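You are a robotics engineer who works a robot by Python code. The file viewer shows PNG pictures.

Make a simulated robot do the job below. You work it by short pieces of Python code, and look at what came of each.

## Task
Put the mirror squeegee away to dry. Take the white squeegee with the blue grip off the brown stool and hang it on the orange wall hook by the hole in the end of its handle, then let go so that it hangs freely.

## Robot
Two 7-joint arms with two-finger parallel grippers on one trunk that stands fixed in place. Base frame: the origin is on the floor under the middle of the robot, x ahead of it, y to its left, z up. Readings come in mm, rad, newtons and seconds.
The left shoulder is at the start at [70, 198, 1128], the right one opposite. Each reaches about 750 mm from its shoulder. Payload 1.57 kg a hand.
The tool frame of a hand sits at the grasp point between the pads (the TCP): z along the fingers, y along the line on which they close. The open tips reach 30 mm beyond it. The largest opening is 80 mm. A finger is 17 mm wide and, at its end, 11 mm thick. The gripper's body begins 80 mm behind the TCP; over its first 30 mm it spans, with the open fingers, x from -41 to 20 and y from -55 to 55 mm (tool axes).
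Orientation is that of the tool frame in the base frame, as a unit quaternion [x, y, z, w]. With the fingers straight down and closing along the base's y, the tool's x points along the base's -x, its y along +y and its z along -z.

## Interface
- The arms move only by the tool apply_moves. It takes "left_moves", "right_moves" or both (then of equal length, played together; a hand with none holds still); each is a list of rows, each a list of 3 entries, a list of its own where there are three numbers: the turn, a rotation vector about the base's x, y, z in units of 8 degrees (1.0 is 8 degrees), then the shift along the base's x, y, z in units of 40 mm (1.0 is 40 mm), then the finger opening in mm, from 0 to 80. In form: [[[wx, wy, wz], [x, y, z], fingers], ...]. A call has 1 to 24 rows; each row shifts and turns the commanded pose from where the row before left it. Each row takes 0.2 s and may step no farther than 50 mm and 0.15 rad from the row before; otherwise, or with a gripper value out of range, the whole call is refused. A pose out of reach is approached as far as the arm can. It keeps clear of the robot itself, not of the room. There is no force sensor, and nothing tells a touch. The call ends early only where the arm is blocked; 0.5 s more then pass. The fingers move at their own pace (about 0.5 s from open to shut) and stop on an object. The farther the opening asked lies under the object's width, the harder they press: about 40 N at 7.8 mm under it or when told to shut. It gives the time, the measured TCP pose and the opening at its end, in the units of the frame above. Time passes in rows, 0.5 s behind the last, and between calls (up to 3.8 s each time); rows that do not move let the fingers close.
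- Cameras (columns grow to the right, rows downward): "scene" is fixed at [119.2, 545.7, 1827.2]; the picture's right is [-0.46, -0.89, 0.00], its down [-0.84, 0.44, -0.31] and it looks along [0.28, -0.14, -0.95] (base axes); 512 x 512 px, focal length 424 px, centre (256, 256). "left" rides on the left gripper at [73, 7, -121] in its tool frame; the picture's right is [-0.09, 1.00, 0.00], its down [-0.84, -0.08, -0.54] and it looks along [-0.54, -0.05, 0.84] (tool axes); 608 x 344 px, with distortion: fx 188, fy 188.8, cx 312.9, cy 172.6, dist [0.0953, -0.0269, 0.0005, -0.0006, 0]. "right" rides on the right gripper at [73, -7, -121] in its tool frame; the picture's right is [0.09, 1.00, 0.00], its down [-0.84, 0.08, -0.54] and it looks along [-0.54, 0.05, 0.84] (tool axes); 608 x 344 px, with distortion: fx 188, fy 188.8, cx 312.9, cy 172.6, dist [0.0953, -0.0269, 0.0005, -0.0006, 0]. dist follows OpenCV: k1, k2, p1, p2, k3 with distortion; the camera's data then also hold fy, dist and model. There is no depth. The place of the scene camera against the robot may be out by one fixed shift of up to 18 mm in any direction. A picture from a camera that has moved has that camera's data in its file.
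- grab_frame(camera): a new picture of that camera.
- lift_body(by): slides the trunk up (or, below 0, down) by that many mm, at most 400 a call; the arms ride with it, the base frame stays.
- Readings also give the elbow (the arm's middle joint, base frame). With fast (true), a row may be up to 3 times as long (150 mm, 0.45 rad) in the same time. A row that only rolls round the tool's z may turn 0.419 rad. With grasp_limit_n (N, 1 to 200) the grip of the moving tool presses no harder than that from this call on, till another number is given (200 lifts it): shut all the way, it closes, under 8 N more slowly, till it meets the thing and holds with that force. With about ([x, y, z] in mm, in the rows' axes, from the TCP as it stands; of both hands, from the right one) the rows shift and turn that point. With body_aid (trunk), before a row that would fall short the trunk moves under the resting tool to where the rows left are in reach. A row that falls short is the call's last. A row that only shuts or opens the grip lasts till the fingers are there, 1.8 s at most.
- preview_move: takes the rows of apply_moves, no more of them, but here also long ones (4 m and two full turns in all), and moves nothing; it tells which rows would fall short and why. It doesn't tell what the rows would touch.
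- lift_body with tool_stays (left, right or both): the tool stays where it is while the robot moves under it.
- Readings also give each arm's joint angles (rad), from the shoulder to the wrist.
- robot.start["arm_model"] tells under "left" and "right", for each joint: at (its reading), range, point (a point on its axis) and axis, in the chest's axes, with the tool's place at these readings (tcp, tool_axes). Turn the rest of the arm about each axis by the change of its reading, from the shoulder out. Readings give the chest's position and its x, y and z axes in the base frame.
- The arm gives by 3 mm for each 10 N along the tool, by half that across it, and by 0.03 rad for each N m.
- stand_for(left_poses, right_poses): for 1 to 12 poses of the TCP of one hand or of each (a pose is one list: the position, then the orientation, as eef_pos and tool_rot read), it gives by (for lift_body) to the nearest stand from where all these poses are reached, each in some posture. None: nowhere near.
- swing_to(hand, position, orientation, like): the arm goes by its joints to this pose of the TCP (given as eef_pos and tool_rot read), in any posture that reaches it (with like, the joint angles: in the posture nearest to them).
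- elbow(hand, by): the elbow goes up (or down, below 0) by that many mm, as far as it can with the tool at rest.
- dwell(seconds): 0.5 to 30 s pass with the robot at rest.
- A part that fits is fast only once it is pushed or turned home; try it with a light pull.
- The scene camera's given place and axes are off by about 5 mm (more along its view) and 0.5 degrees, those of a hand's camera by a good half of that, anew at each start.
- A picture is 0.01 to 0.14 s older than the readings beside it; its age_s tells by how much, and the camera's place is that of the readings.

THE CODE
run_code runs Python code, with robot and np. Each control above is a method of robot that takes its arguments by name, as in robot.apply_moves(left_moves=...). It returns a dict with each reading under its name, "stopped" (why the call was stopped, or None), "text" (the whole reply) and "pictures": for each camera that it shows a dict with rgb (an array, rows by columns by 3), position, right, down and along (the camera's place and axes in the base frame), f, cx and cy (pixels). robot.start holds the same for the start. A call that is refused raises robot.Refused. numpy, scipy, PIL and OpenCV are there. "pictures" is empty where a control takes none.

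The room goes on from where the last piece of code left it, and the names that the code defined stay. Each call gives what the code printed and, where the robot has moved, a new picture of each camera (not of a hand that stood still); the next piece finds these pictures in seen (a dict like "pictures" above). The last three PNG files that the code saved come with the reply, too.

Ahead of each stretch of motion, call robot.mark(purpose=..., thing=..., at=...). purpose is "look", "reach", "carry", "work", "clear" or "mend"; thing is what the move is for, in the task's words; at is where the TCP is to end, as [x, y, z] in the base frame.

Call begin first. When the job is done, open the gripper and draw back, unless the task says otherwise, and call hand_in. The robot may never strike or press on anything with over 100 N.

Request:
begin()

```text
The code runs in /workdir/runs/start0.
clock: 0.0
left_eef_pos: [314.6, 414.0, 1271.4]
left_tool_rot: [0.0, 1.0, 0.0, -0.001]
left_finger_gap: 79.8
left_joint angles: [0.152, 2.553, 0.145, 1.318, 2.527, -2.011, -0.024]
left_elbow: [63.5, 336.6, 1341.3]
right_eef_pos: [390.8, 4.6, 1222.2]
right_tool_rot: [0.0, 1.0, 0.0, -0.001]
right_finger_gap: 79.6
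right_joint angles: [2.318, 0.169, -1.665, 0.951, -0.96, 2.009, -2.255]
right_elbow: [255.6, -214.8, 1296.5]
trunk travel left (down, up): [-702.0, 238.0]
chest position: [2.1, 2.0, 1128.1]
chest axes: [[1.0, 0.0, -0.002], [0.0, 1.0, -0.0011], [0.002, 0.0011, 1.0]]
at 0 s; pictures: scene, right, left
```

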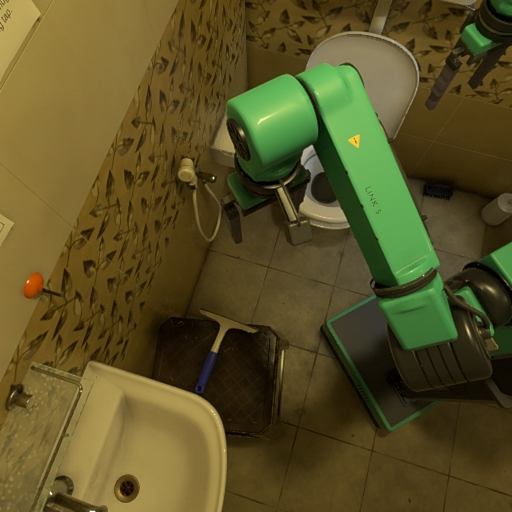

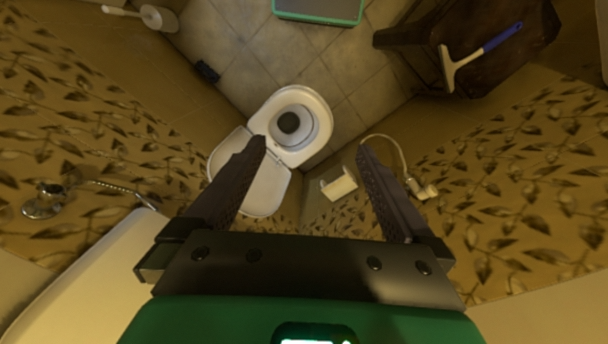

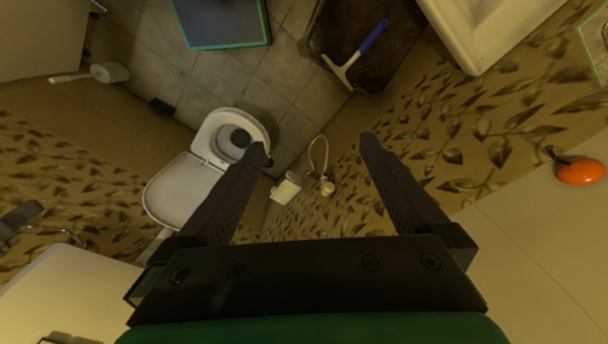

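```python
import numpy as np, cv2
from PIL import Image
S=robot.start
print(S.keys())
for k,v in S.items():
    if k not in ('pictures','text'): print(k,v)
for c,p in S['pictures'].items():
    print(c,{k:v for k,v in p.items() if k!='rgb'})
def crop(p,x0,y0,x1,y1,s,name,gain=1.0):
    im=p['rgb'][y0:y1,x0:x1].astype(float)
    im=(255*(im/255)**(1/gain)).clip(0,255).astype(np.uint8)
    im=cv2.resize(im,None,fx=s,fy=s,interpolation=cv2.INTER_CUBIC)
    Image.fromarray(im).save(name)
P0=S['pictures']
crop(P0['scene'],0,0,512,512,2,'a.png',1.4)
crop(P0['left'],0,0,608,344,2,'b.png',1.4)
crop(P0['right'],0,0,608,344,2,'c.png',1.4)
```

```text
dict_keys(['stopped', 'text', 'clock', 'left_eef_pos', 'left_tool_rot', 'left_finger_gap', 'left_joint angles', 'left_elbow', 'right_eef_pos', 'right_tool_rot', 'right_finger_gap', 'right_joint angles', 'right_elbow', 'trunk travel left (down, up)', 'chest position', 'chest axes', 'pictures', 'arm_model'])
stopped None
clock 0.0
left_eef_pos [314.6, 414.0, 1271.4]
left_tool_rot [0.0, 1.0, 0.0, -0.001]
left_finger_gap 79.8
left_joint angles [0.152, 2.553, 0.145, 1.318, 2.527, -2.011, -0.024]
left_elbow [63.5, 336.6, 1341.3]
right_eef_pos [390.8, 4.6, 1222.2]
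right_tool_rot [0.0, 1.0, 0.0, -0.001]
right_finger_gap 79.6
right_joint angles [2.318, 0.169, -1.665, 0.951, -0.96, 2.009, -2.255]
right_elbow [255.6, -214.8, 1296.5]
trunk travel left (down, up) [-702.0, 238.0]
chest position [2.1, 2.0, 1128.1]
chest axes [[1.0, 0.0, -0.002], [0.0, 1.0, -0.0011], [0.002, 0.0011, 1.0]]
arm_model {'left': {'at': [0.15167, 2.55272, 0.14521, 1.31825, 2.52724, -2.01097, -0.02513], 'range': [[-1.15192, 2.96706], [-0.40143, 2.56563], [-2.56563, 2.56563], [0.03491, 2.51327], [-2.86234, 2.86234], [-2.00713, 2.00713], [-3.00197, 3.00197]], 'point': [[67.8, 132.2, 0.6], [67.8, 197.1, 0.7], [58.3, 238.6, 62.3], [62.8, 332.3, 212.5], [135.1, 350.0, 272.2], [308.8, 411.7, 355.4], [309.0, 411.7, 300.4]], 'axis': [[0.0, -1.0, -0.0011], [0.9882, -0.0002, 0.153], [0.1272, -0.5545, -0.8224], [0.227, 0.8234, -0.5201], [-0.9031, -0.0219, -0.4288], [0.0246, -0.9997, -0.0009], [-0.003, -0.0009, 1.0]], 'slides': [False, False, False, False, False, False, False], 'tcp': [309.5, 411.9, 145.4], 'tool_axes': [[-1.0, 0.0006, -0.003], [0.0006, 1.0, 0.0009], [0.003, 0.0009, -1.0]]}, 'right': {'at': [2.31762, 0.16982, -1.66452, 0.95173, -0.96063, 2.00975, -2.25584], 'range': [[-1.15192, 2.96706], [-0.40143, 2.56563], [-2.56563, 2.56563], [0.03491, 2.51327], [-2.86234, 2.86234], [-2.00713, 2.00713], [-3.00197, 3.00197]], 'point': [[67.8, -134.8, 0.3], [67.8, -199.7, 0.2], [121.9, -212.4, 50.5], [253.4, -214.8, 169.1], [318.8, -170.6, 222.5], [385.1, 1.6, 305.4], [385.3, 1.7, 250.4]], 'axis': [[0.0, -1.0, -0.0011], [0.6808, 0.0008, -0.7325], [0.722, -0.1699, 0.6708], [-0.6662, 0.0914, 0.7402], [0.5713, 0.7005, 0.4277], [-0.7747, 0.6324, -0.001], [0.0027, 0.0017, -1.0]], 'slides': [False, False, False, False, False, False, False], 'tcp': [385.7, 1.9, 95.4], 'tool_axes':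 [[-1.0, -0.0004, -0.0027], [-0.0004, 1.0, 0.0017], [0.0027, 0.0017, -1.0]]}}
scene {'position': array([ 119.2,  545.7, 1827.2]), 'right': array([-0.4637, -0.886 ,  0.    ]), 'down': array([-0.842 ,  0.4407, -0.3111]), 'along': array([ 0.2756, -0.1442, -0.9504]), 'f': 423.7, 'cx': 256.0, 'cy': 256.0, 'age_s': 0.034}
right {'position': array([ 315.5,   -1.7, 1342.6]), 'right': array([-0.0912,  0.9958, -0.0011]), 'down': array([0.8382, 0.0774, 0.5399]), 'along': array([ 0.5377,  0.0483, -0.8417]), 'f': 188.0, 'cx': 312.9, 'cy': 172.6, 'fy': 188.8, 'dist': array([ 0.0953, -0.0269,  0.0005, -0.0006,  0.    ]), 'model': 'radial', 'age_s': 0.045}
left {'position': array([ 241.1,  421.5, 1390.9]), 'right': array([ 0.0932,  0.9956, -0.0026]), 'down': array([ 0.837 , -0.0769,  0.5419]), 'along': array([ 0.5393, -0.0528, -0.8404]), 'f': 188.0, 'cx': 312.9, 'cy': 172.6, 'fy': 188.8, 'dist': array([ 0.0953, -0.0269,  0.0005, -0.0006,  0.    ]), 'model': 'radial', 'age_s': 0.042}
at 0 s; pictures: a.png, b.png, c.png
```

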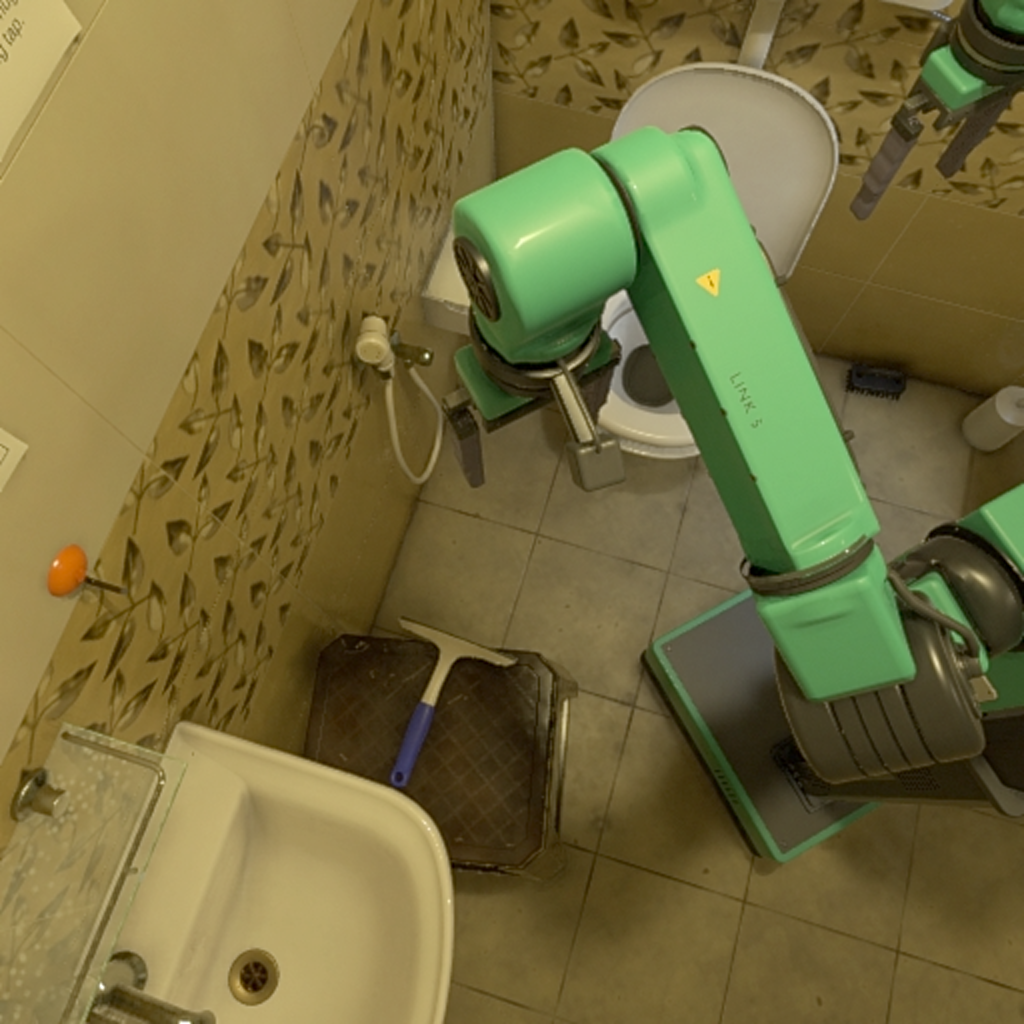

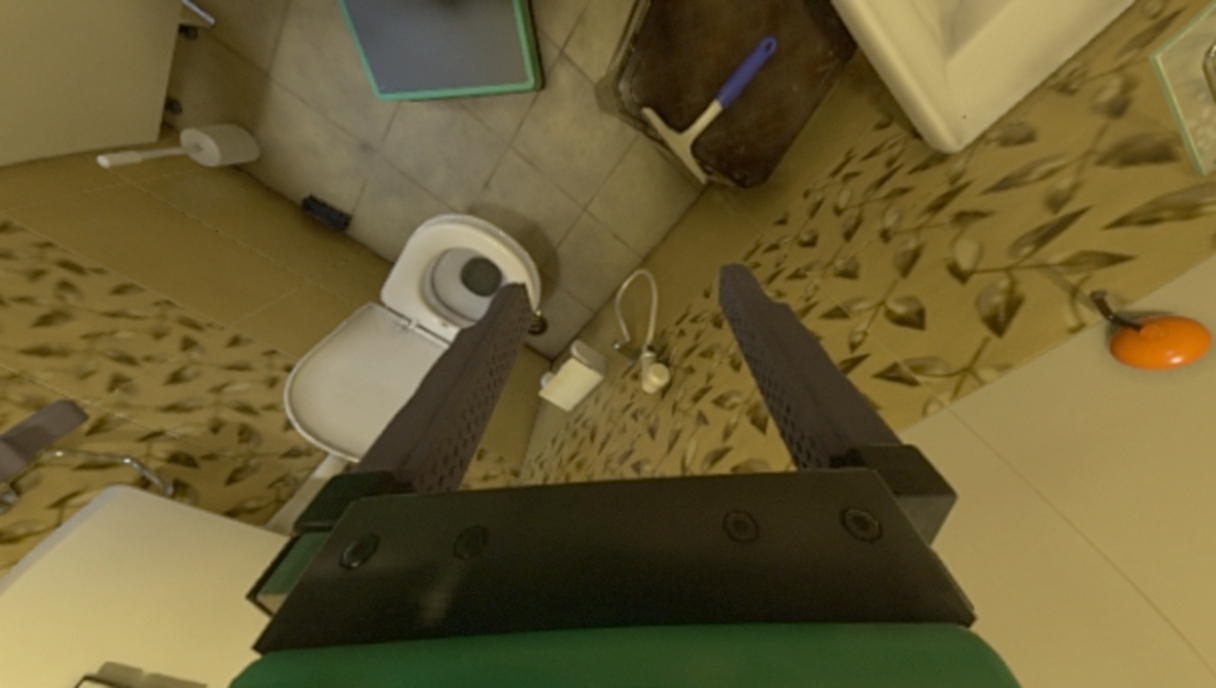

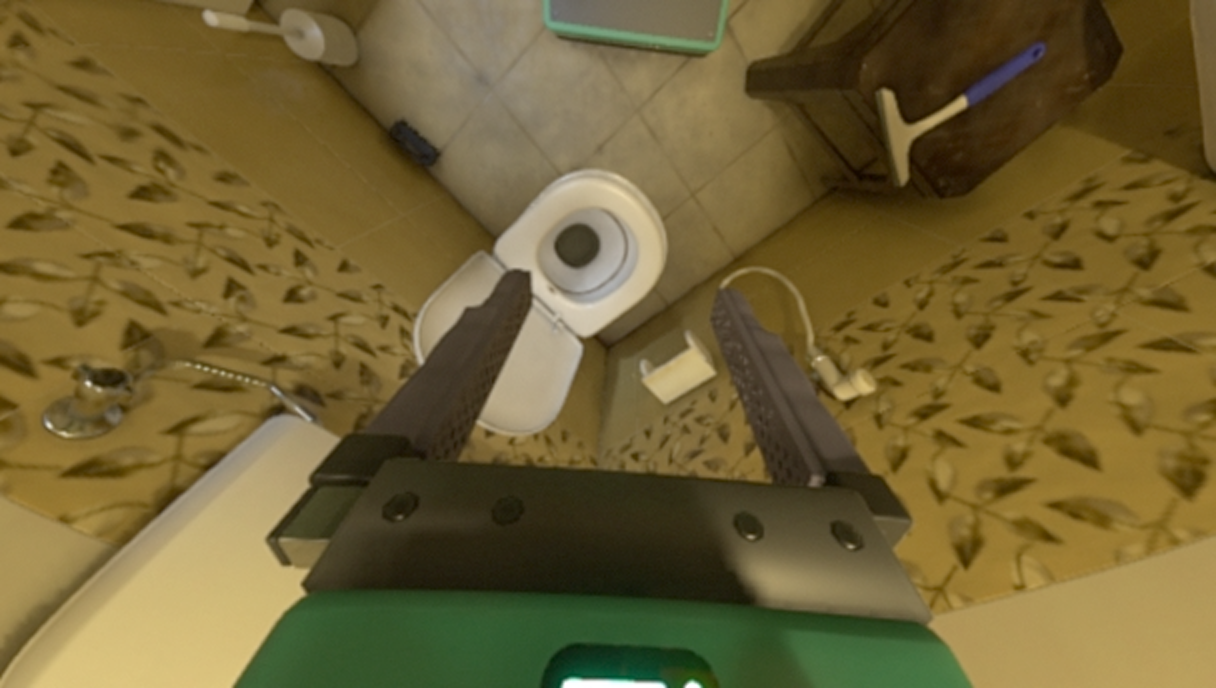

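```python
def cropg(p,x0,y0,x1,y1,s,gain=1.4,step=10):
    im=p['rgb'][y0:y1,x0:x1].astype(float)
    im=(255*(im/255)**(1/gain)).clip(0,255).astype(np.uint8)
    im=cv2.resize(im,None,fx=s,fy=s,interpolation=cv2.INTER_CUBIC).copy()
    for x in range((x0//step+1)*step,x1,step):
        X=int((x-x0+0.5)*s); cv2.line(im,(X,0),(X,8),(0,255,255),1); cv2.putText(im,str(x),(X-12,20),0,0.4,(0,255,255),1)
    for y in range((y0//step+1)*step,y1,step):
        Y=int((y-y0+0.5)*s); cv2.line(im,(0,Y),(8,Y),(0,255,255),1); cv2.putText(im,str(y),(10,Y+4),0,0.4,(0,255,255),1)
    return im
def save(ims,name):
    if not isinstance(ims,list): ims=[ims]
    h=max(i.shape[0] for i in ims)
    ims=[np.pad(i,((0,h-i.shape[0]),(0,6),(0,0))) for i in ims]
    Image.fromarray(np.hstack(ims)).save(name)
save([cropg(P0['scene'],180,300,280,400,8)],'a.png')
save([cropg(P0['left'],305,5,405,105,7),cropg(P0['right'],430,5,530,105,7)],'b.png')
save([cropg(P0['scene'],15,260,70,310,12),cropg(P0['left'],538,135,608,195,10)],'c.png')
```

```text
at 0 s; pictures: a.png, b.png, c.png
```

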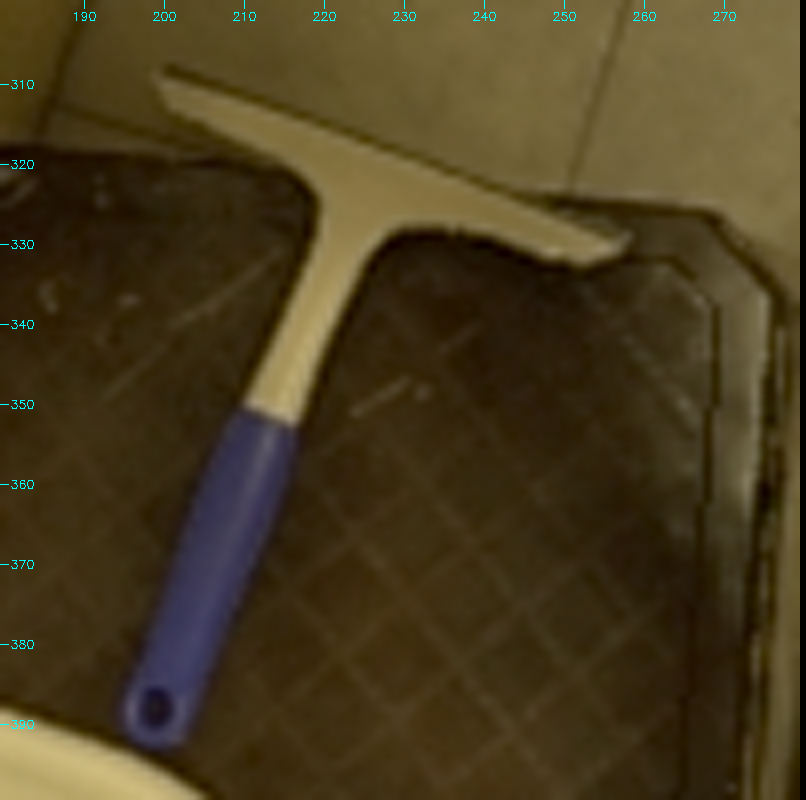

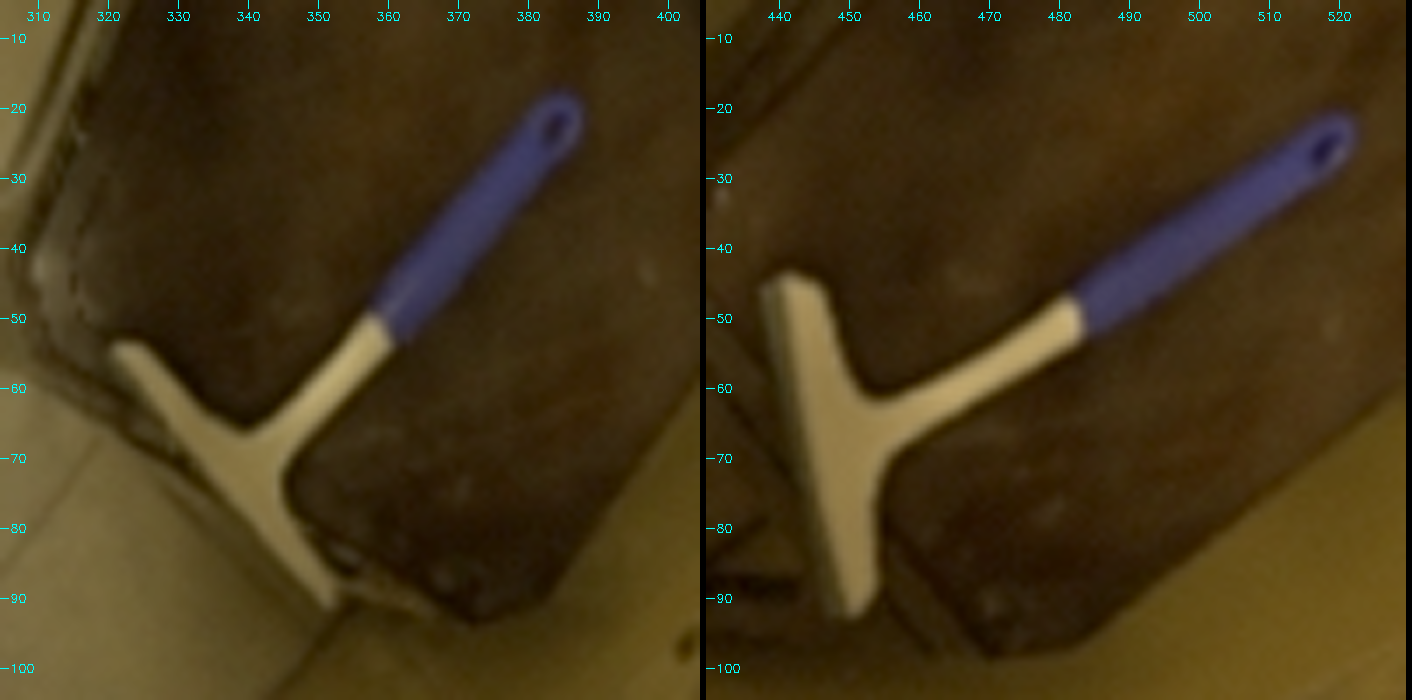

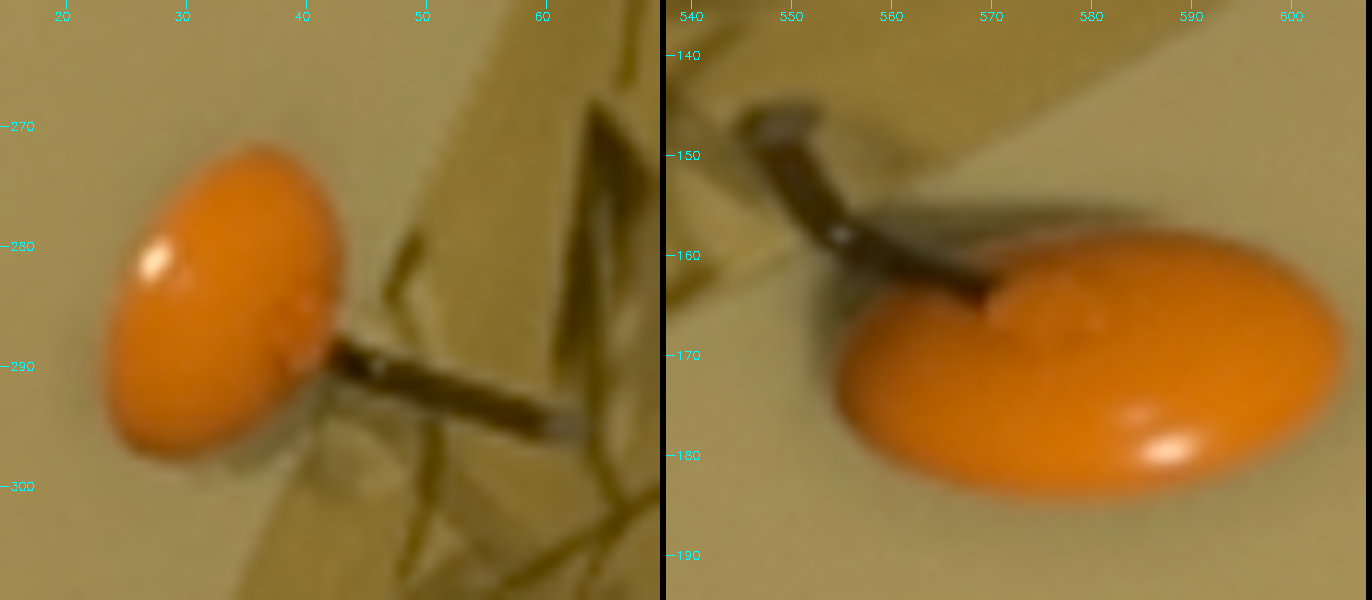

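```python
from scipy.spatial.transform import Rotation as Rot
from scipy.optimize import least_squares
np.set_printoptions(precision=3,suppress=True,linewidth=160)
def camR(p): return np.array([p['right'],p['down'],p['along']],float).T
def ray(p,uv):
    K=np.array([[p['f'],0,p['cx']],[0,p.get('fy',p['f']),p['cy']],[0,0,1.]])
    if 'dist' in p:
        xy=cv2.undistortPointsIter(np.array([[uv]],float),K,np.array(p['dist'],float),None,None,(3,100,1e-9))[0,0]
    else: xy=[(uv[0]-p['cx'])/p['f'],(uv[1]-p['cy'])/p['f']]
    d=camR(p)@np.array([xy[0],xy[1],1]); return np.array(p['position'],float),d/np.linalg.norm(d)
def proj(p,X):
    X=np.atleast_2d(np.array(X,float))
    c=(X-p['position'])@camR(p)
    x,y=c[:,0]/c[:,2],c[:,1]/c[:,2]
    if 'dist' in p:
        k1,k2,p1,p2,k3=p['dist']; r2=x*x+y*y; f=1+k1*r2+k2*r2*r2+k3*r2**3
        x,y=x*f+2*p1*x*y+p2*(r2+2*x*x), y*f+p1*(r2+2*y*y)+2*p2*x*y
    return np.c_[p['f']*x+p['cx'],p.get('fy',p['f'])*y+p['cy']].squeeze()
def tri(obs):
    A=np.zeros((3,3));b=np.zeros(3);R=[ray(p,uv) for p,uv in obs]
    for o,d in R:
        M=np.eye(3)-np.outer(d,d);A+=M;b+=M@o
    X=np.linalg.solve(A,b)
    return X,np.array([np.linalg.norm(np.cross(X-o,d)) for o,d in R])
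def onz(p,uv,z):
    o,d=ray(p,uv); return o+d*(z-o[2])/d[2]
sc,L0,R0=P0['scene'],P0['left'],P0['right']
pts={'hole':[(sc,(199,387.7)),(L0,(383.8,22.8)),(R0,(518.1,25.8))],
'junction':[(sc,(213.3,351.5)),(L0,(359.3,51.8)),(R0,(482.5,50))],
'bladeA':[(sc,(199.5,309.5)),(L0,(351.5,91)),(R0,(450,92.5))],
'bladeB':[(sc,(257.5,330)),(L0,(321,54.3)),(R0,(440.5,44))],
'tip':[(sc,(61.5,295)),(L0,(548.7,147))],
'bend':[(sc,(46,290.3)),(L0,(555,158.5))],
'root':[(sc,(42,289)),(L0,(569.5,163.5))],
'pad':[(sc,(33,285)),(L0,(578,171))],
'sinkcorner':[(sc,(91,362)),(L0,(476,75))],
'shelfcorner':[(sc,(32,363)),(L0,(576,29))],
'spray':[(sc,(186,175)),(L0,(328,188)),(R0,(432,190))],
}
for k,o in pts.items():
    print(k,*tri(o))
    if len(o)==3: print('    LR',*tri(o[1:]))
```

```text
hole [207.428 683.703 498.719] [9.386 8.916 0.769]
    LR [203.466 680.078 501.229] [4.177 4.177]
junction [281.936 599.329 507.625] [9.37  8.239 1.155]
    LR [277.694 595.978 510.24 ] [3.459 3.459]
bladeA [426.322 582.02  468.855] [10.693 11.252  0.618]
    LR [420.304 576.713 475.506] [5.604 5.604]
bladeB [275.459 449.936 503.529] [11.287  8.374  3.232]
    LR [270.05  449.185 499.722] [2.788 2.788]
tip [ 415.291  768.723 1108.069] [5.414 5.414]
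bend [ 437.221  790.303 1106.755] [4.576 4.576]
root [ 433.519  788.429 1127.796] [4.177 4.177]
pad [ 442.852  796.814 1136.056] [4.646 4.646]
sinkcorner [361.121 859.252 786.655] [6.416 6.416]
shelfcorner [ 310.455  864.21  1010.474] [54.634 54.634]
spray [695.919 445.703 808.165] [11.011  9.714  5.754]
    LR [681.195 436.389 820.742] [0.104 0.104]
at 0 s; pictures: none, as the robot has not moved
```

```python
for a,b in [((209,251),(187,311)),((209,251),(331,286)),((268,267),(250,322))]:
    A,B=onz(sc,a,0),onz(sc,b,0);d=B-A;print(A,B,np.degrees(np.arctan2(d[1],d[0])))
for uv in [(91,362),(150,378),(195,393),(215,408),(225,435),(226,480)]: print('sink',onz(sc,uv,790))
for uv in [(170,318),(270,326),(279,338),(275,420),(260,436),(158,330)]: print('stool',onz(sc,uv,485))
save([cropg(sc,140,220,440,460,4,1.7,20)],'a.png')
save([cropg(L0,150,0,450,200,4,1.7,20)],'b.png')
save([cropg(R0,260,0,580,200,4,1.7,20)],'c.png')
```

```text
[769.563 447.04    0.   ] [565.155 651.359   0.   ] 135.01256780768983
[769.563 447.04    0.   ] [370.803  38.689   0.   ] -134.3192127734209
[577.884 244.778   0.   ] [395.436 430.445   0.   ] 134.4988646886669
sink [366.87  859.499 790.   ]
sink [267.964 749.506 790.   ]
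sink [188.385 669.903 790.   ]
sink [137.178 643.007 790.   ]
sink [ 74.914 648.1   790.   ]
sink [ -7.988 686.664 790.   ]
stool [451.419 680.634 485.   ]
stool [281.543 410.827 485.   ]
stool [235.375 403.585 485.   ]
stool [ 30.076 528.966 485.   ]
stool [ 11.975 588.67  485.   ]
stool [434.193 729.646 485.   ]
at 0 s; pictures: a.png, b.png, c.png
```

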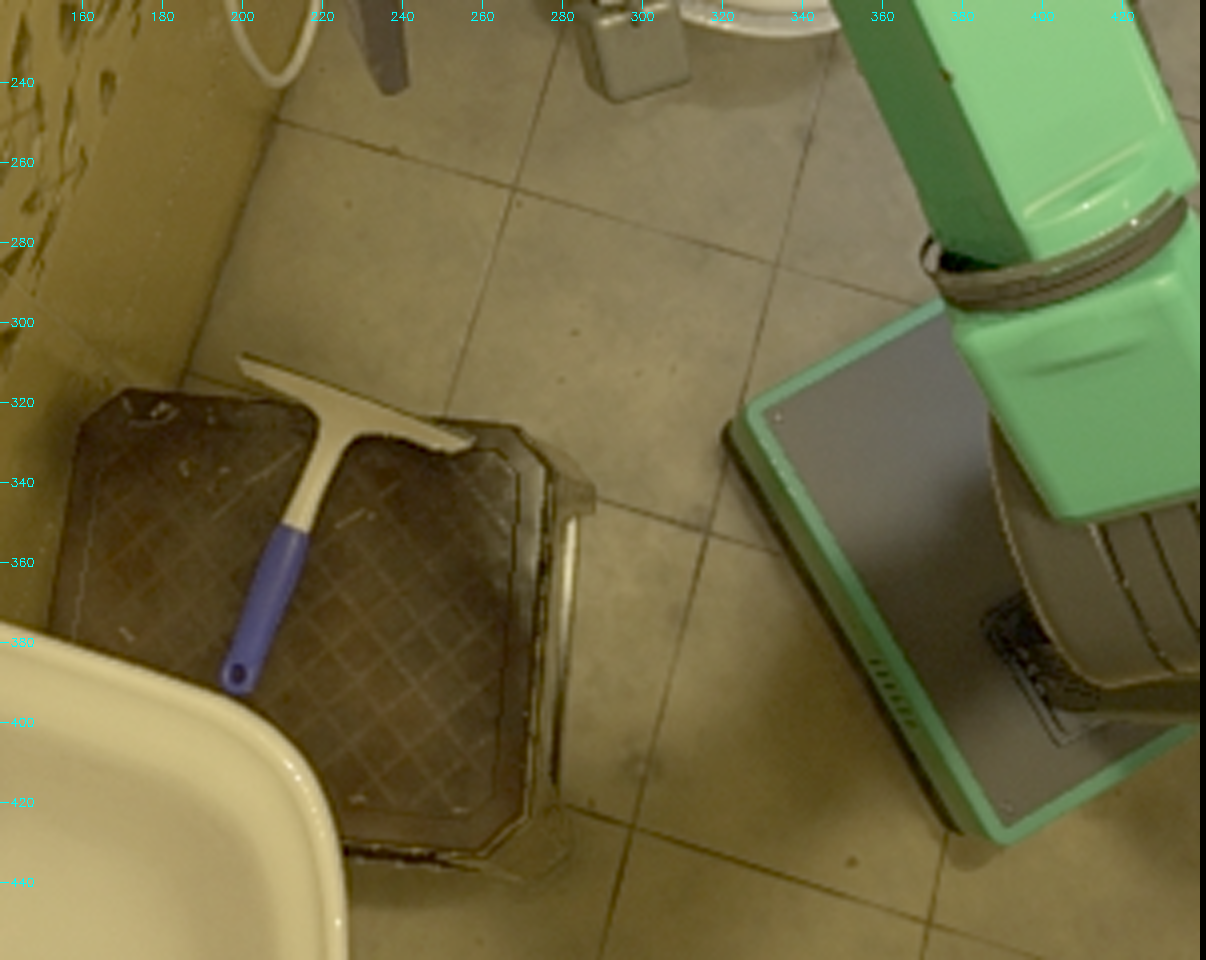

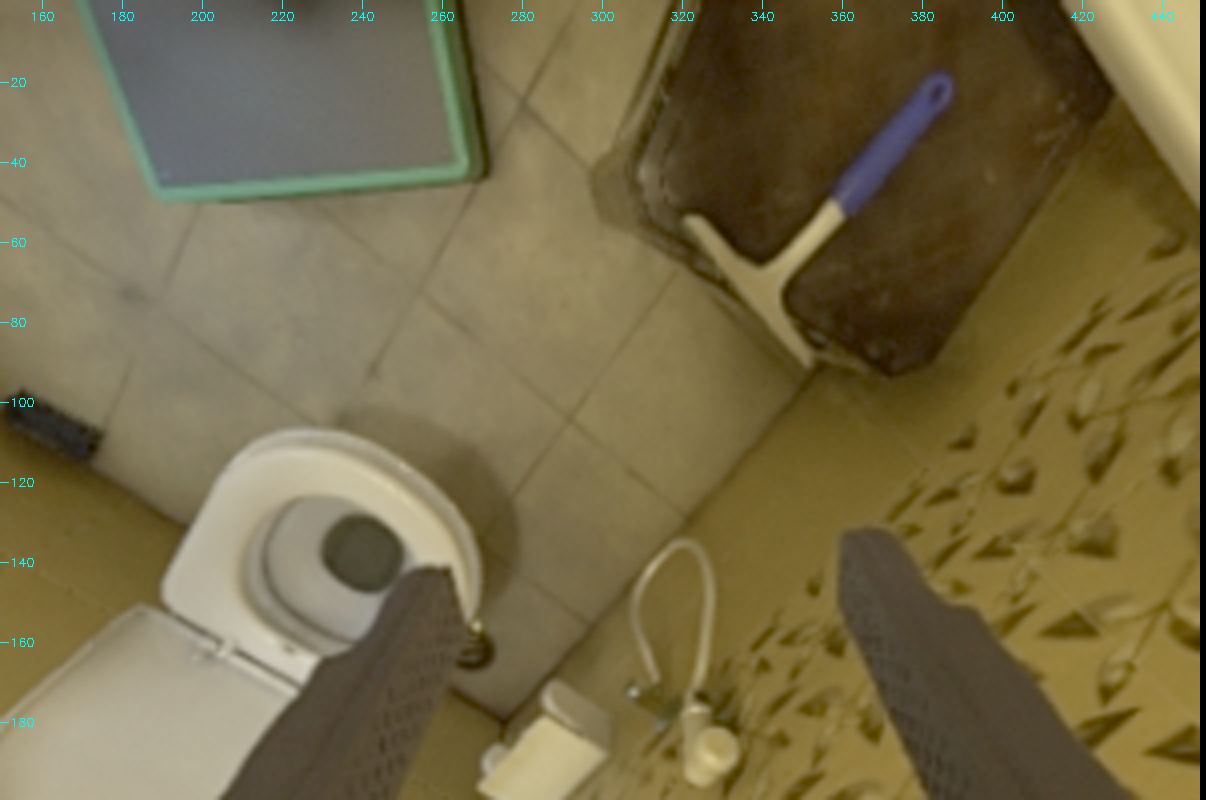

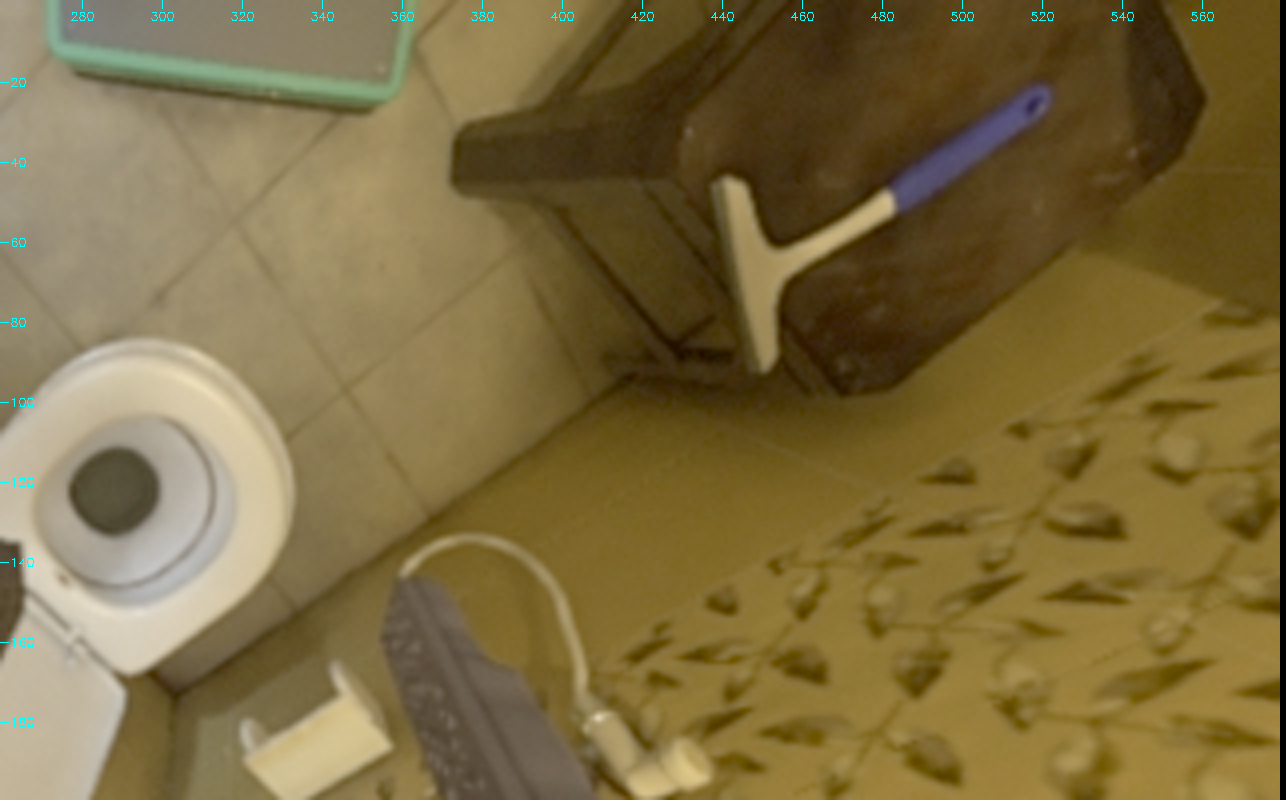

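```python
nW=np.array([1,1,0])/2**.5; tW=np.array([-1,1,0])/2**.5; zW=np.array([0,0,1.])
def ntz(X): X=np.array(X,float); return np.array([X@nW,X@tW,X@zW]).T
def xyz(n,t,z): return n*nW+t*tW+z*zW
def adj(p,d):
    q=dict(p); R=camR(p)@Rot.from_rotvec(d[3:6]).as_matrix()
    q['position']=np.array(p['position'],float)+camR(p)@d[:3]; q['right'],q['down'],q['along']=R.T; return q
cams={'s':sc,'l':L0,'r':R0}
ob={'hole':dict(s=(199,387.7),l=(383.8,22.8),r=(518.1,25.8)),
'junction':dict(s=(213.3,351.5),l=(359.3,51.8),r=(482.5,50)),
'bladeA':dict(s=(199.5,309.5),l=(351.5,91),r=(450,92.5)),
'bladeB':dict(s=(257.5,330),l=(321,54.3),r=(440.5,44)),
'tip':dict(s=(61.5,295),l=(548.7,147)),
'pad':dict(s=(33,285),l=(578,171)),
'fA':dict(s=(268,266.3),l=(292.3,103.7),r=(346.7,97.3)),
'fB':dict(s=(333.2,285.8),l=(254.5,71.5),r=(318.7,54.7)),
'fC':dict(s=(316.3,352.8),l=(279.8,26)),
'fD':dict(s=(208.3,249.2),l=(321,130),r=(367.5,128.5)),
'sink':dict(s=(91,362),l=(476,75)),
'scr':dict(s=(334,323.3),r=(354.5,16.3)),
}
names=list(ob); X0=np.array([tri([(cams[c],uv) for c,uv in ob[k].items()])[0] for k in names])
def res(v):
    r=[];C={}
    for i,c in enumerate('slr'):
        d=v[6*i:6*i+6];C[c]=adj(cams[c],d)
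        r+=list(d[:3]/(9 if c=='s' else 2.5))+list(d[3:]/(0.007 if c=='s' else 0.005))
    X=v[18:].reshape(-1,3)
    for k,x in zip(names,X):
        for c,uv in ob[k].items(): r+=list((proj(C[c],x)-uv)/(1.2 if k in('pad','sink','bladeA','bladeB') else 0.5))
        if k[0]=='f': r.append(x[2]/1.)
    return np.array(r)
s=least_squares(res,np.r_[np.zeros(18),X0.ravel()],x_scale='jac')
print(s.cost,s.x[:18].reshape(3,6))
cov=np.linalg.inv(s.jac.T@s.jac); sd=np.sqrt(np.diag(cov))[18:].reshape(-1,3)
for k,x,e in zip(names,s.x[18:].reshape(-1,3),sd): print(k,x,ntz(x),e)
dS,dL,dR=s.x[:18].reshape(3,6)
scA,LA=adj(sc,dS),adj(L0,dL)
t0=ntz(s.x[18:].reshape(-1,3)[4])[1]
for uv in [(548.7,147),(550.5,152),(553,156.5),(555,158.5),(560,161),(565,162.5),(569.5,163.5),(575,165),(578,171)]:
    o,d=ray(LA,uv); print(uv,ntz(o+d*(t0-o@tW)/(d@tW)))
```

```text
10.674611159392288 [[ 7.059  4.141 10.061 -0.007  0.003  0.007]
 [ 0.918  1.294 -0.305 -0.003  0.002 -0.001]
 [-0.312 -0.574 -0.453  0.001  0.    -0.003]]
hole [203.331 683.318 494.468] [626.955 339.403 494.468] [3.724 4.197 5.891]
junction [277.796 598.517 504.081] [619.647 226.784 504.081] [3.65  3.997 5.57 ]
bladeA [421.913 580.569 466.849] [708.862 112.186 466.849] [ 4.717  5.201 10.326]
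bladeB [271.2   449.423 497.939] [509.557 126.023 497.939] [4.023 4.515 9.33 ]
tip [ 403.227  753.806 1121.79 ] [ 818.146  247.896 1121.79 ] [3.6   5.325 4.426]
pad [ 429.664  780.381 1148.822] [ 855.631  247.994 1148.822] [4.098 5.927 4.644]
fA [557.391 242.275   0.057] [ 565.449 -222.82     0.057] [5.209 5.073 0.997]
fB [344.453  31.632   0.023] [ 265.932 -221.198    0.023] [5.033 5.111 0.998]
fC [134.193 241.623  -0.058] [265.742  75.965  -0.058] [5.005 5.134 1.   ]
fD [757.121 438.324  -0.051] [ 845.307 -225.423   -0.051] [5.615 5.269 0.997]
sink [352.952 846.31  804.5  ] [848.006 348.857 804.5  ] [ 4.336  7.341 11.268]
scr [190.412 168.348 238.747] [253.682 -15.601 238.747] [4.346 4.404 8.88 ]
(548.7, 147) [ 818.108  247.896 1121.822]
(550.5, 152) [ 833.265  247.896 1118.81 ]
(553, 156.5) [ 846.022  247.896 1117.827]
(555, 158.5) [ 850.201  247.896 1119.268]
(560, 161) [ 850.827  247.896 1126.244]
(565, 162.5) [ 847.617  247.896 1134.25 ]
(569.5, 163.5) [ 843.548  247.896 1141.56 ]
(575, 165) [ 839.727  247.896 1149.797]
(578, 171) [ 855.942  247.896 1148.83 ]
at 0 s; pictures: none, as the robot has not moved
```

```python
AM=S['arm_model']['left']
def fk(q,chest=np.array([2.1,2,1128.1]),axes=np.array(S['chest axes']).T,full=False):
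    R=np.eye(3);T=np.zeros(3);pts=[]
    for i in range(7):
        a=np.array(AM['axis'][i]);a=a/np.linalg.norm(a);p=np.array(AM['point'][i])
        pts.append(chest+axes@(R@p+T))
        Ri=Rot.from_rotvec(a*(q[i]-AM['at'][i])).as_matrix()
        T=T+R@(p-Ri@p);R=R@Ri
    pos=chest+axes@(R@np.array(AM['tcp'])+T); Rt=axes@R@np.array(AM['tool_axes']).T
    return (pos,Rt,np.array(pts)) if full else (pos,Rt)
lo,hi=np.array(AM['range']).T
def ik(pos,Rt,q0,cz=1128.1,w=0.5):
    ch=np.array([2.1,2,cz])
    def r(q):
        p,R=fk(q,ch); return np.r_[(p-pos),200*Rot.from_matrix(R@Rt.T).as_rotvec(),w*(q-q0)]
    s=least_squares(r,np.clip(q0,lo+1e-3,hi-1e-3),bounds=(lo,hi)); return s.x,np.linalg.norm(s.fun[:6])
def frame(x,z):
    z=np.array(z,float);z/=np.linalg.norm(z);x=np.array(x,float);x=x-z*(x@z);x/=np.linalg.norm(x);return np.c_[x,np.cross(z,x),z]
hole=np.array([203.3,683.3,494.5]);junc=np.array([277.8,598.5,504.])
h=hole-junc;h[2]=0;h/=np.linalg.norm(h);print(h,np.degrees(np.arctan2(h[1],h[0])))
def grasp_R(sign,tilt):
    th=np.radians(tilt);z=-zW*np.cos(th)+h*np.sin(th);return frame(sign*h,z)
def hang_R(sign,tilt):
    th=np.radians(tilt);z=nW*np.cos(th)+zW*np.sin(th);return frame(sign*zW,z)
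def simpath(q,p0,R0_,p1,R1,cz0,cz1,n=16):
    rv=Rot.from_matrix(R1@R0_.T).as_rotvec();worst=0
    for i in range(1,n+1):
        f=i/n;q2,e=ik(p0+(p1-p0)*f,Rot.from_rotvec(rv*f).as_matrix()@R0_,q,cz0+(cz1-cz0)*f);worst=max(worst,e);q=q2
    return q,worst
q0=np.array(S['left_joint angles']);p0=np.array(S['left_eef_pos']);Rs=Rot.from_quat(S['left_tool_rot']).as_matrix()
G=junc+h*35;G[2]=505
for sign in(1,-1):
  for tilt in (0,20):
    for cz in (1000,900):
        Rg=grasp_R(sign,tilt);q,e=simpath(q0,p0,Rs,G,Rg,1128,cz)
        pts=fk(q,np.array([2.1,2,cz]),full=True)[2]
        Hh=xyz(800,248,1040);q2,e2=simpath(q,G,Rg,Hh,hang_R(sign,tilt),cz,cz)
        print(sign,tilt,cz,q,round(e,1),'elb',ntz(pts[3]).round(),'|',q2,round(e2,1))
```

```text
[-0.66   0.751  0.   ] 131.30052612200166
1 0 1000 [ 0.418  1.125 -1.053  0.637  1.803 -0.898 -1.548] 0.0 elb [388. 197. 888.] | [ 0.996  2.033 -1.299  1.377 -0.659 -0.235 -0.604] 0.0
1 0 900 [ 0.416  1.597 -1.153  1.246  1.882 -0.89  -1.306] 0.0 elb [380. 256. 888.] | [ 0.75   2.113 -0.96   1.409  0.11  -0.205 -1.271] 0.0
1 20 1000 [ 0.272  1.102 -0.905  0.902  1.143 -0.996 -0.986] 0.0 elb [378. 205. 878.] | [ 0.051  2.136 -1.086  1.289 -0.761 -0.942  0.188] 0.0
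1 20 900 [ 0.1    1.535 -0.822  1.404  1.326 -1.063 -0.836] 0.0 elb [382. 252. 873.] | [ 0.337  2.209 -1.     1.239 -0.919 -0.608  0.132] 0.0
-1 0 1000 [ 0.242  1.058 -0.603  0.647  1.496 -0.988  1.608] 0.0 elb [377. 201. 874.] | [ 0.827  2.069 -1.214  1.355 -0.793 -0.243  2.776] 0.0
-1 0 900 [-0.359  1.624 -0.426  1.24   1.944 -0.861  1.819] 0.0 elb [384. 251. 893.] | [ 0.658  2.156 -0.951  1.351 -0.144 -0.14   2.207] 0.0
-1 20 1000 [-1.152  1.756 -0.051  1.492  1.319 -0.512  2.632] 56.6 elb [401. 228. 993.] | [ 1.142  1.913 -1.49   1.237 -1.189 -0.611  3.002] 34.5
-1 20 900 [-1.065  2.042 -0.182  1.395  1.932 -0.639  2.27 ] 0.0 elb [426. 174. 929.] | [ 0.801  2.021 -1.049  1.22  -1.082 -0.423  3.002] 0.0
at 0 s; pictures: none, as the robot has not moved
```

```python
def pose(r): return np.array(r['left_eef_pos'],float),Rot.from_quat(r['left_tool_rot']).as_matrix()
def rows_from(p,R,poses,f):
    rows=[]
    fs=np.broadcast_to(f,len(poses))
    for (p2,R2),g in zip(poses,fs):
        w=Rot.from_matrix(R2@R.T).as_rotvec()
        rows.append([(w/np.radians(8)).tolist(),((p2-p)/40).tolist(),float(g)]);p,R=p2,R2
    return rows
def ease(n,a=0.25):
    u=(np.arange(n)+0.5)/n;v=np.minimum(1,np.minimum(u,1-u)/a+0.15);return np.cumsum(v)/v.sum()
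def slerp(R1,R2,f): return Rot.from_rotvec(Rot.from_matrix(R2@R1.T).as_rotvec()*f).as_matrix()@R1
def bez(C,f):
    C=[np.array(c,float) for c in C]
    while len(C)>1: C=[a+(b-a)*f for a,b in zip(C[:-1],C[1:])]
    return C[0]
def show(r):
    p,R=pose(r);print('stopped',r['stopped'],'p',p,'ntz',ntz(p),'gap',r['left_finger_gap'],'q',r['left_joint angles'],'elbow',ntz(r['left_elbow']).round(),'chest',r.get('chest position'));print(R)
for uv in[(32,363),(45,366)]:
    o,d=ray(scA,uv);print('shelf on wall',ntz(o+d*(858-o@nW)/(d@nW)))
Rg=grasp_R(1,15)
G=junc+h*35;G[2]=512
pre=G-Rg[:,2]*150
robot.mark(purpose='reach',thing='white squeegee with the blue grip',at=G.tolist())
r=robot.lift_body(by=-180);show(r)
p,R=pose(r)
F=ease(14)
poses=[(bez([p,pre-Rg[:,2]*170,pre],f),slerp(R,Rg,min(1,f*1.1))) for f in F]
rows=rows_from(p,R,poses,np.linspace(80,56,len(poses)))
print(max(np.linalg.norm(x[0])*8 for x in rows),max(np.linalg.norm(x[1])*40 for x in rows))
pv=robot.preview_move(left_moves=rows);print(pv['text'])
```

```text
shelf on wall [ 858.     370.105 1039.406]
shelf on wall [858.    372.553 988.253]
stopped None p [ 314.   414.7 1091.2] ntz [ 515.269   71.206 1091.2  ] gap 79.8 q [0.155, 2.552, 0.143, 1.323, 2.529, -2.009, -0.024] elbow [ 282.  191. 1162.] chest [2.0, 0.8, 949.8]
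[[-1.     0.    -0.002]
 [ 0.     1.     0.   ]
 [ 0.002  0.    -1.   ]]
4.870342412199768 48.714179741093744
every row is in reach
at 3 s; pictures: scene, right, left
```

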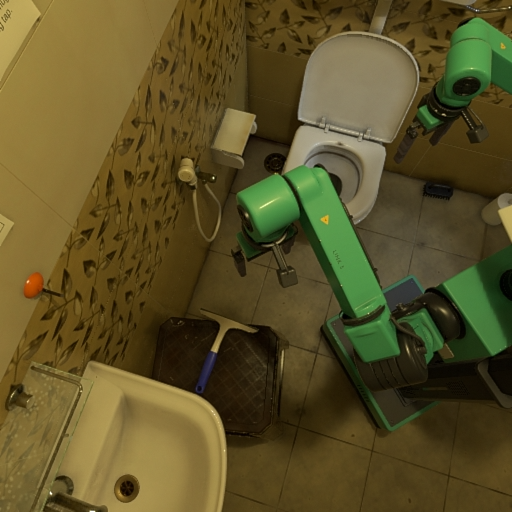

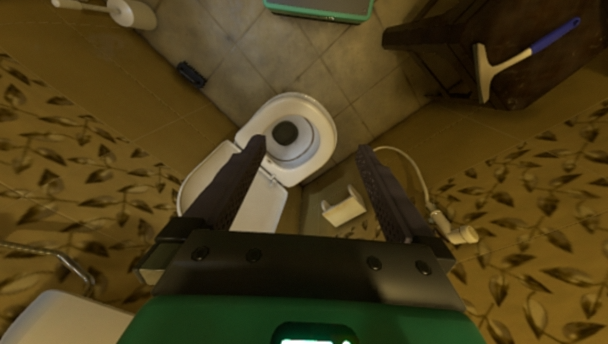

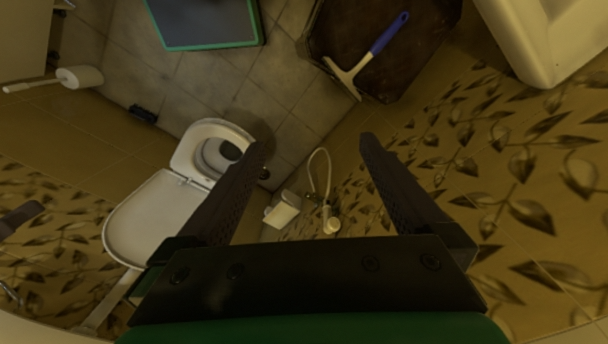

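```python
P1=dict(seen)
r=robot.apply_moves(left_moves=rows);show(r)
print(r['pictures'].keys())
```

```text
stopped None p [278.9 596.7 658.1] ntz [619.143 224.719 658.1  ] gap 56.2 q [0.295, 1.855, -0.867, 1.695, 1.581, -1.155, -0.848] elbow [ 364.  262. 1002.] chest [1.6, 2.3, 947.8]
[[-0.64   0.75  -0.167]
 [ 0.725  0.661  0.193]
 [ 0.256  0.002 -0.967]]
dict_keys([])
at 7 s; pictures: scene, left
```

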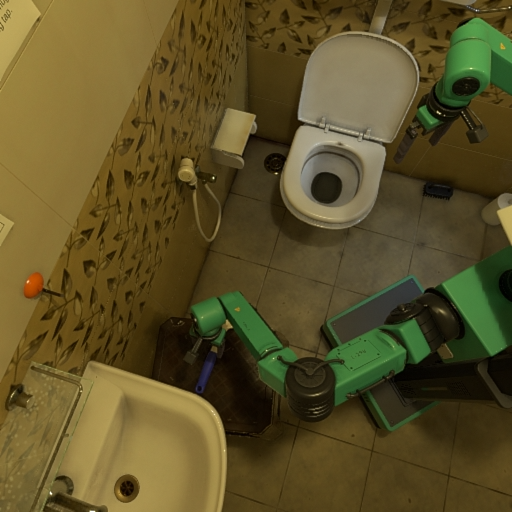

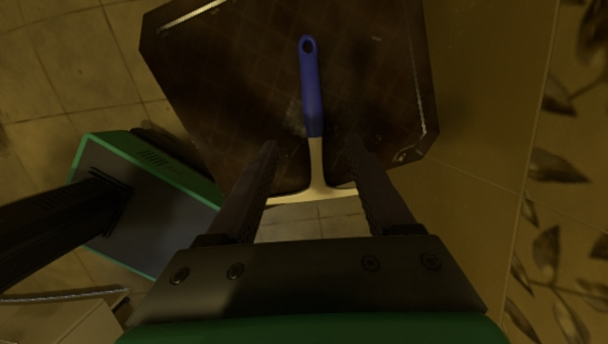

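```python
P2=dict(seen); r2=r
save([cropg(P2['left'],255,20,375,215,5,1.9)],'a.png')
save([cropg(P1['left'],315,0,425,110,6,1.7),cropg(P1['right'],465,5,590,115,6,1.7)],'b.png')
save([cropg(P2['left'],120,0,460,220,4,2.2,20)],'c.png')
for k in ('hole','junction'):
    X=s.x[18:].reshape(-1,3)[names.index(k)];print(k,proj(adj(P2['left'],dL),X),proj(adj(P1['left'],dL),X),proj(adj(P1['right'],dR),X))
```

```text
hole [307.868  46.919] [403.247  18.069] [573.117  21.925]
junction [314.881 134.525] [371.119  54.112] [528.395  50.712]
at 7 s; pictures: a.png, b.png, c.png
```

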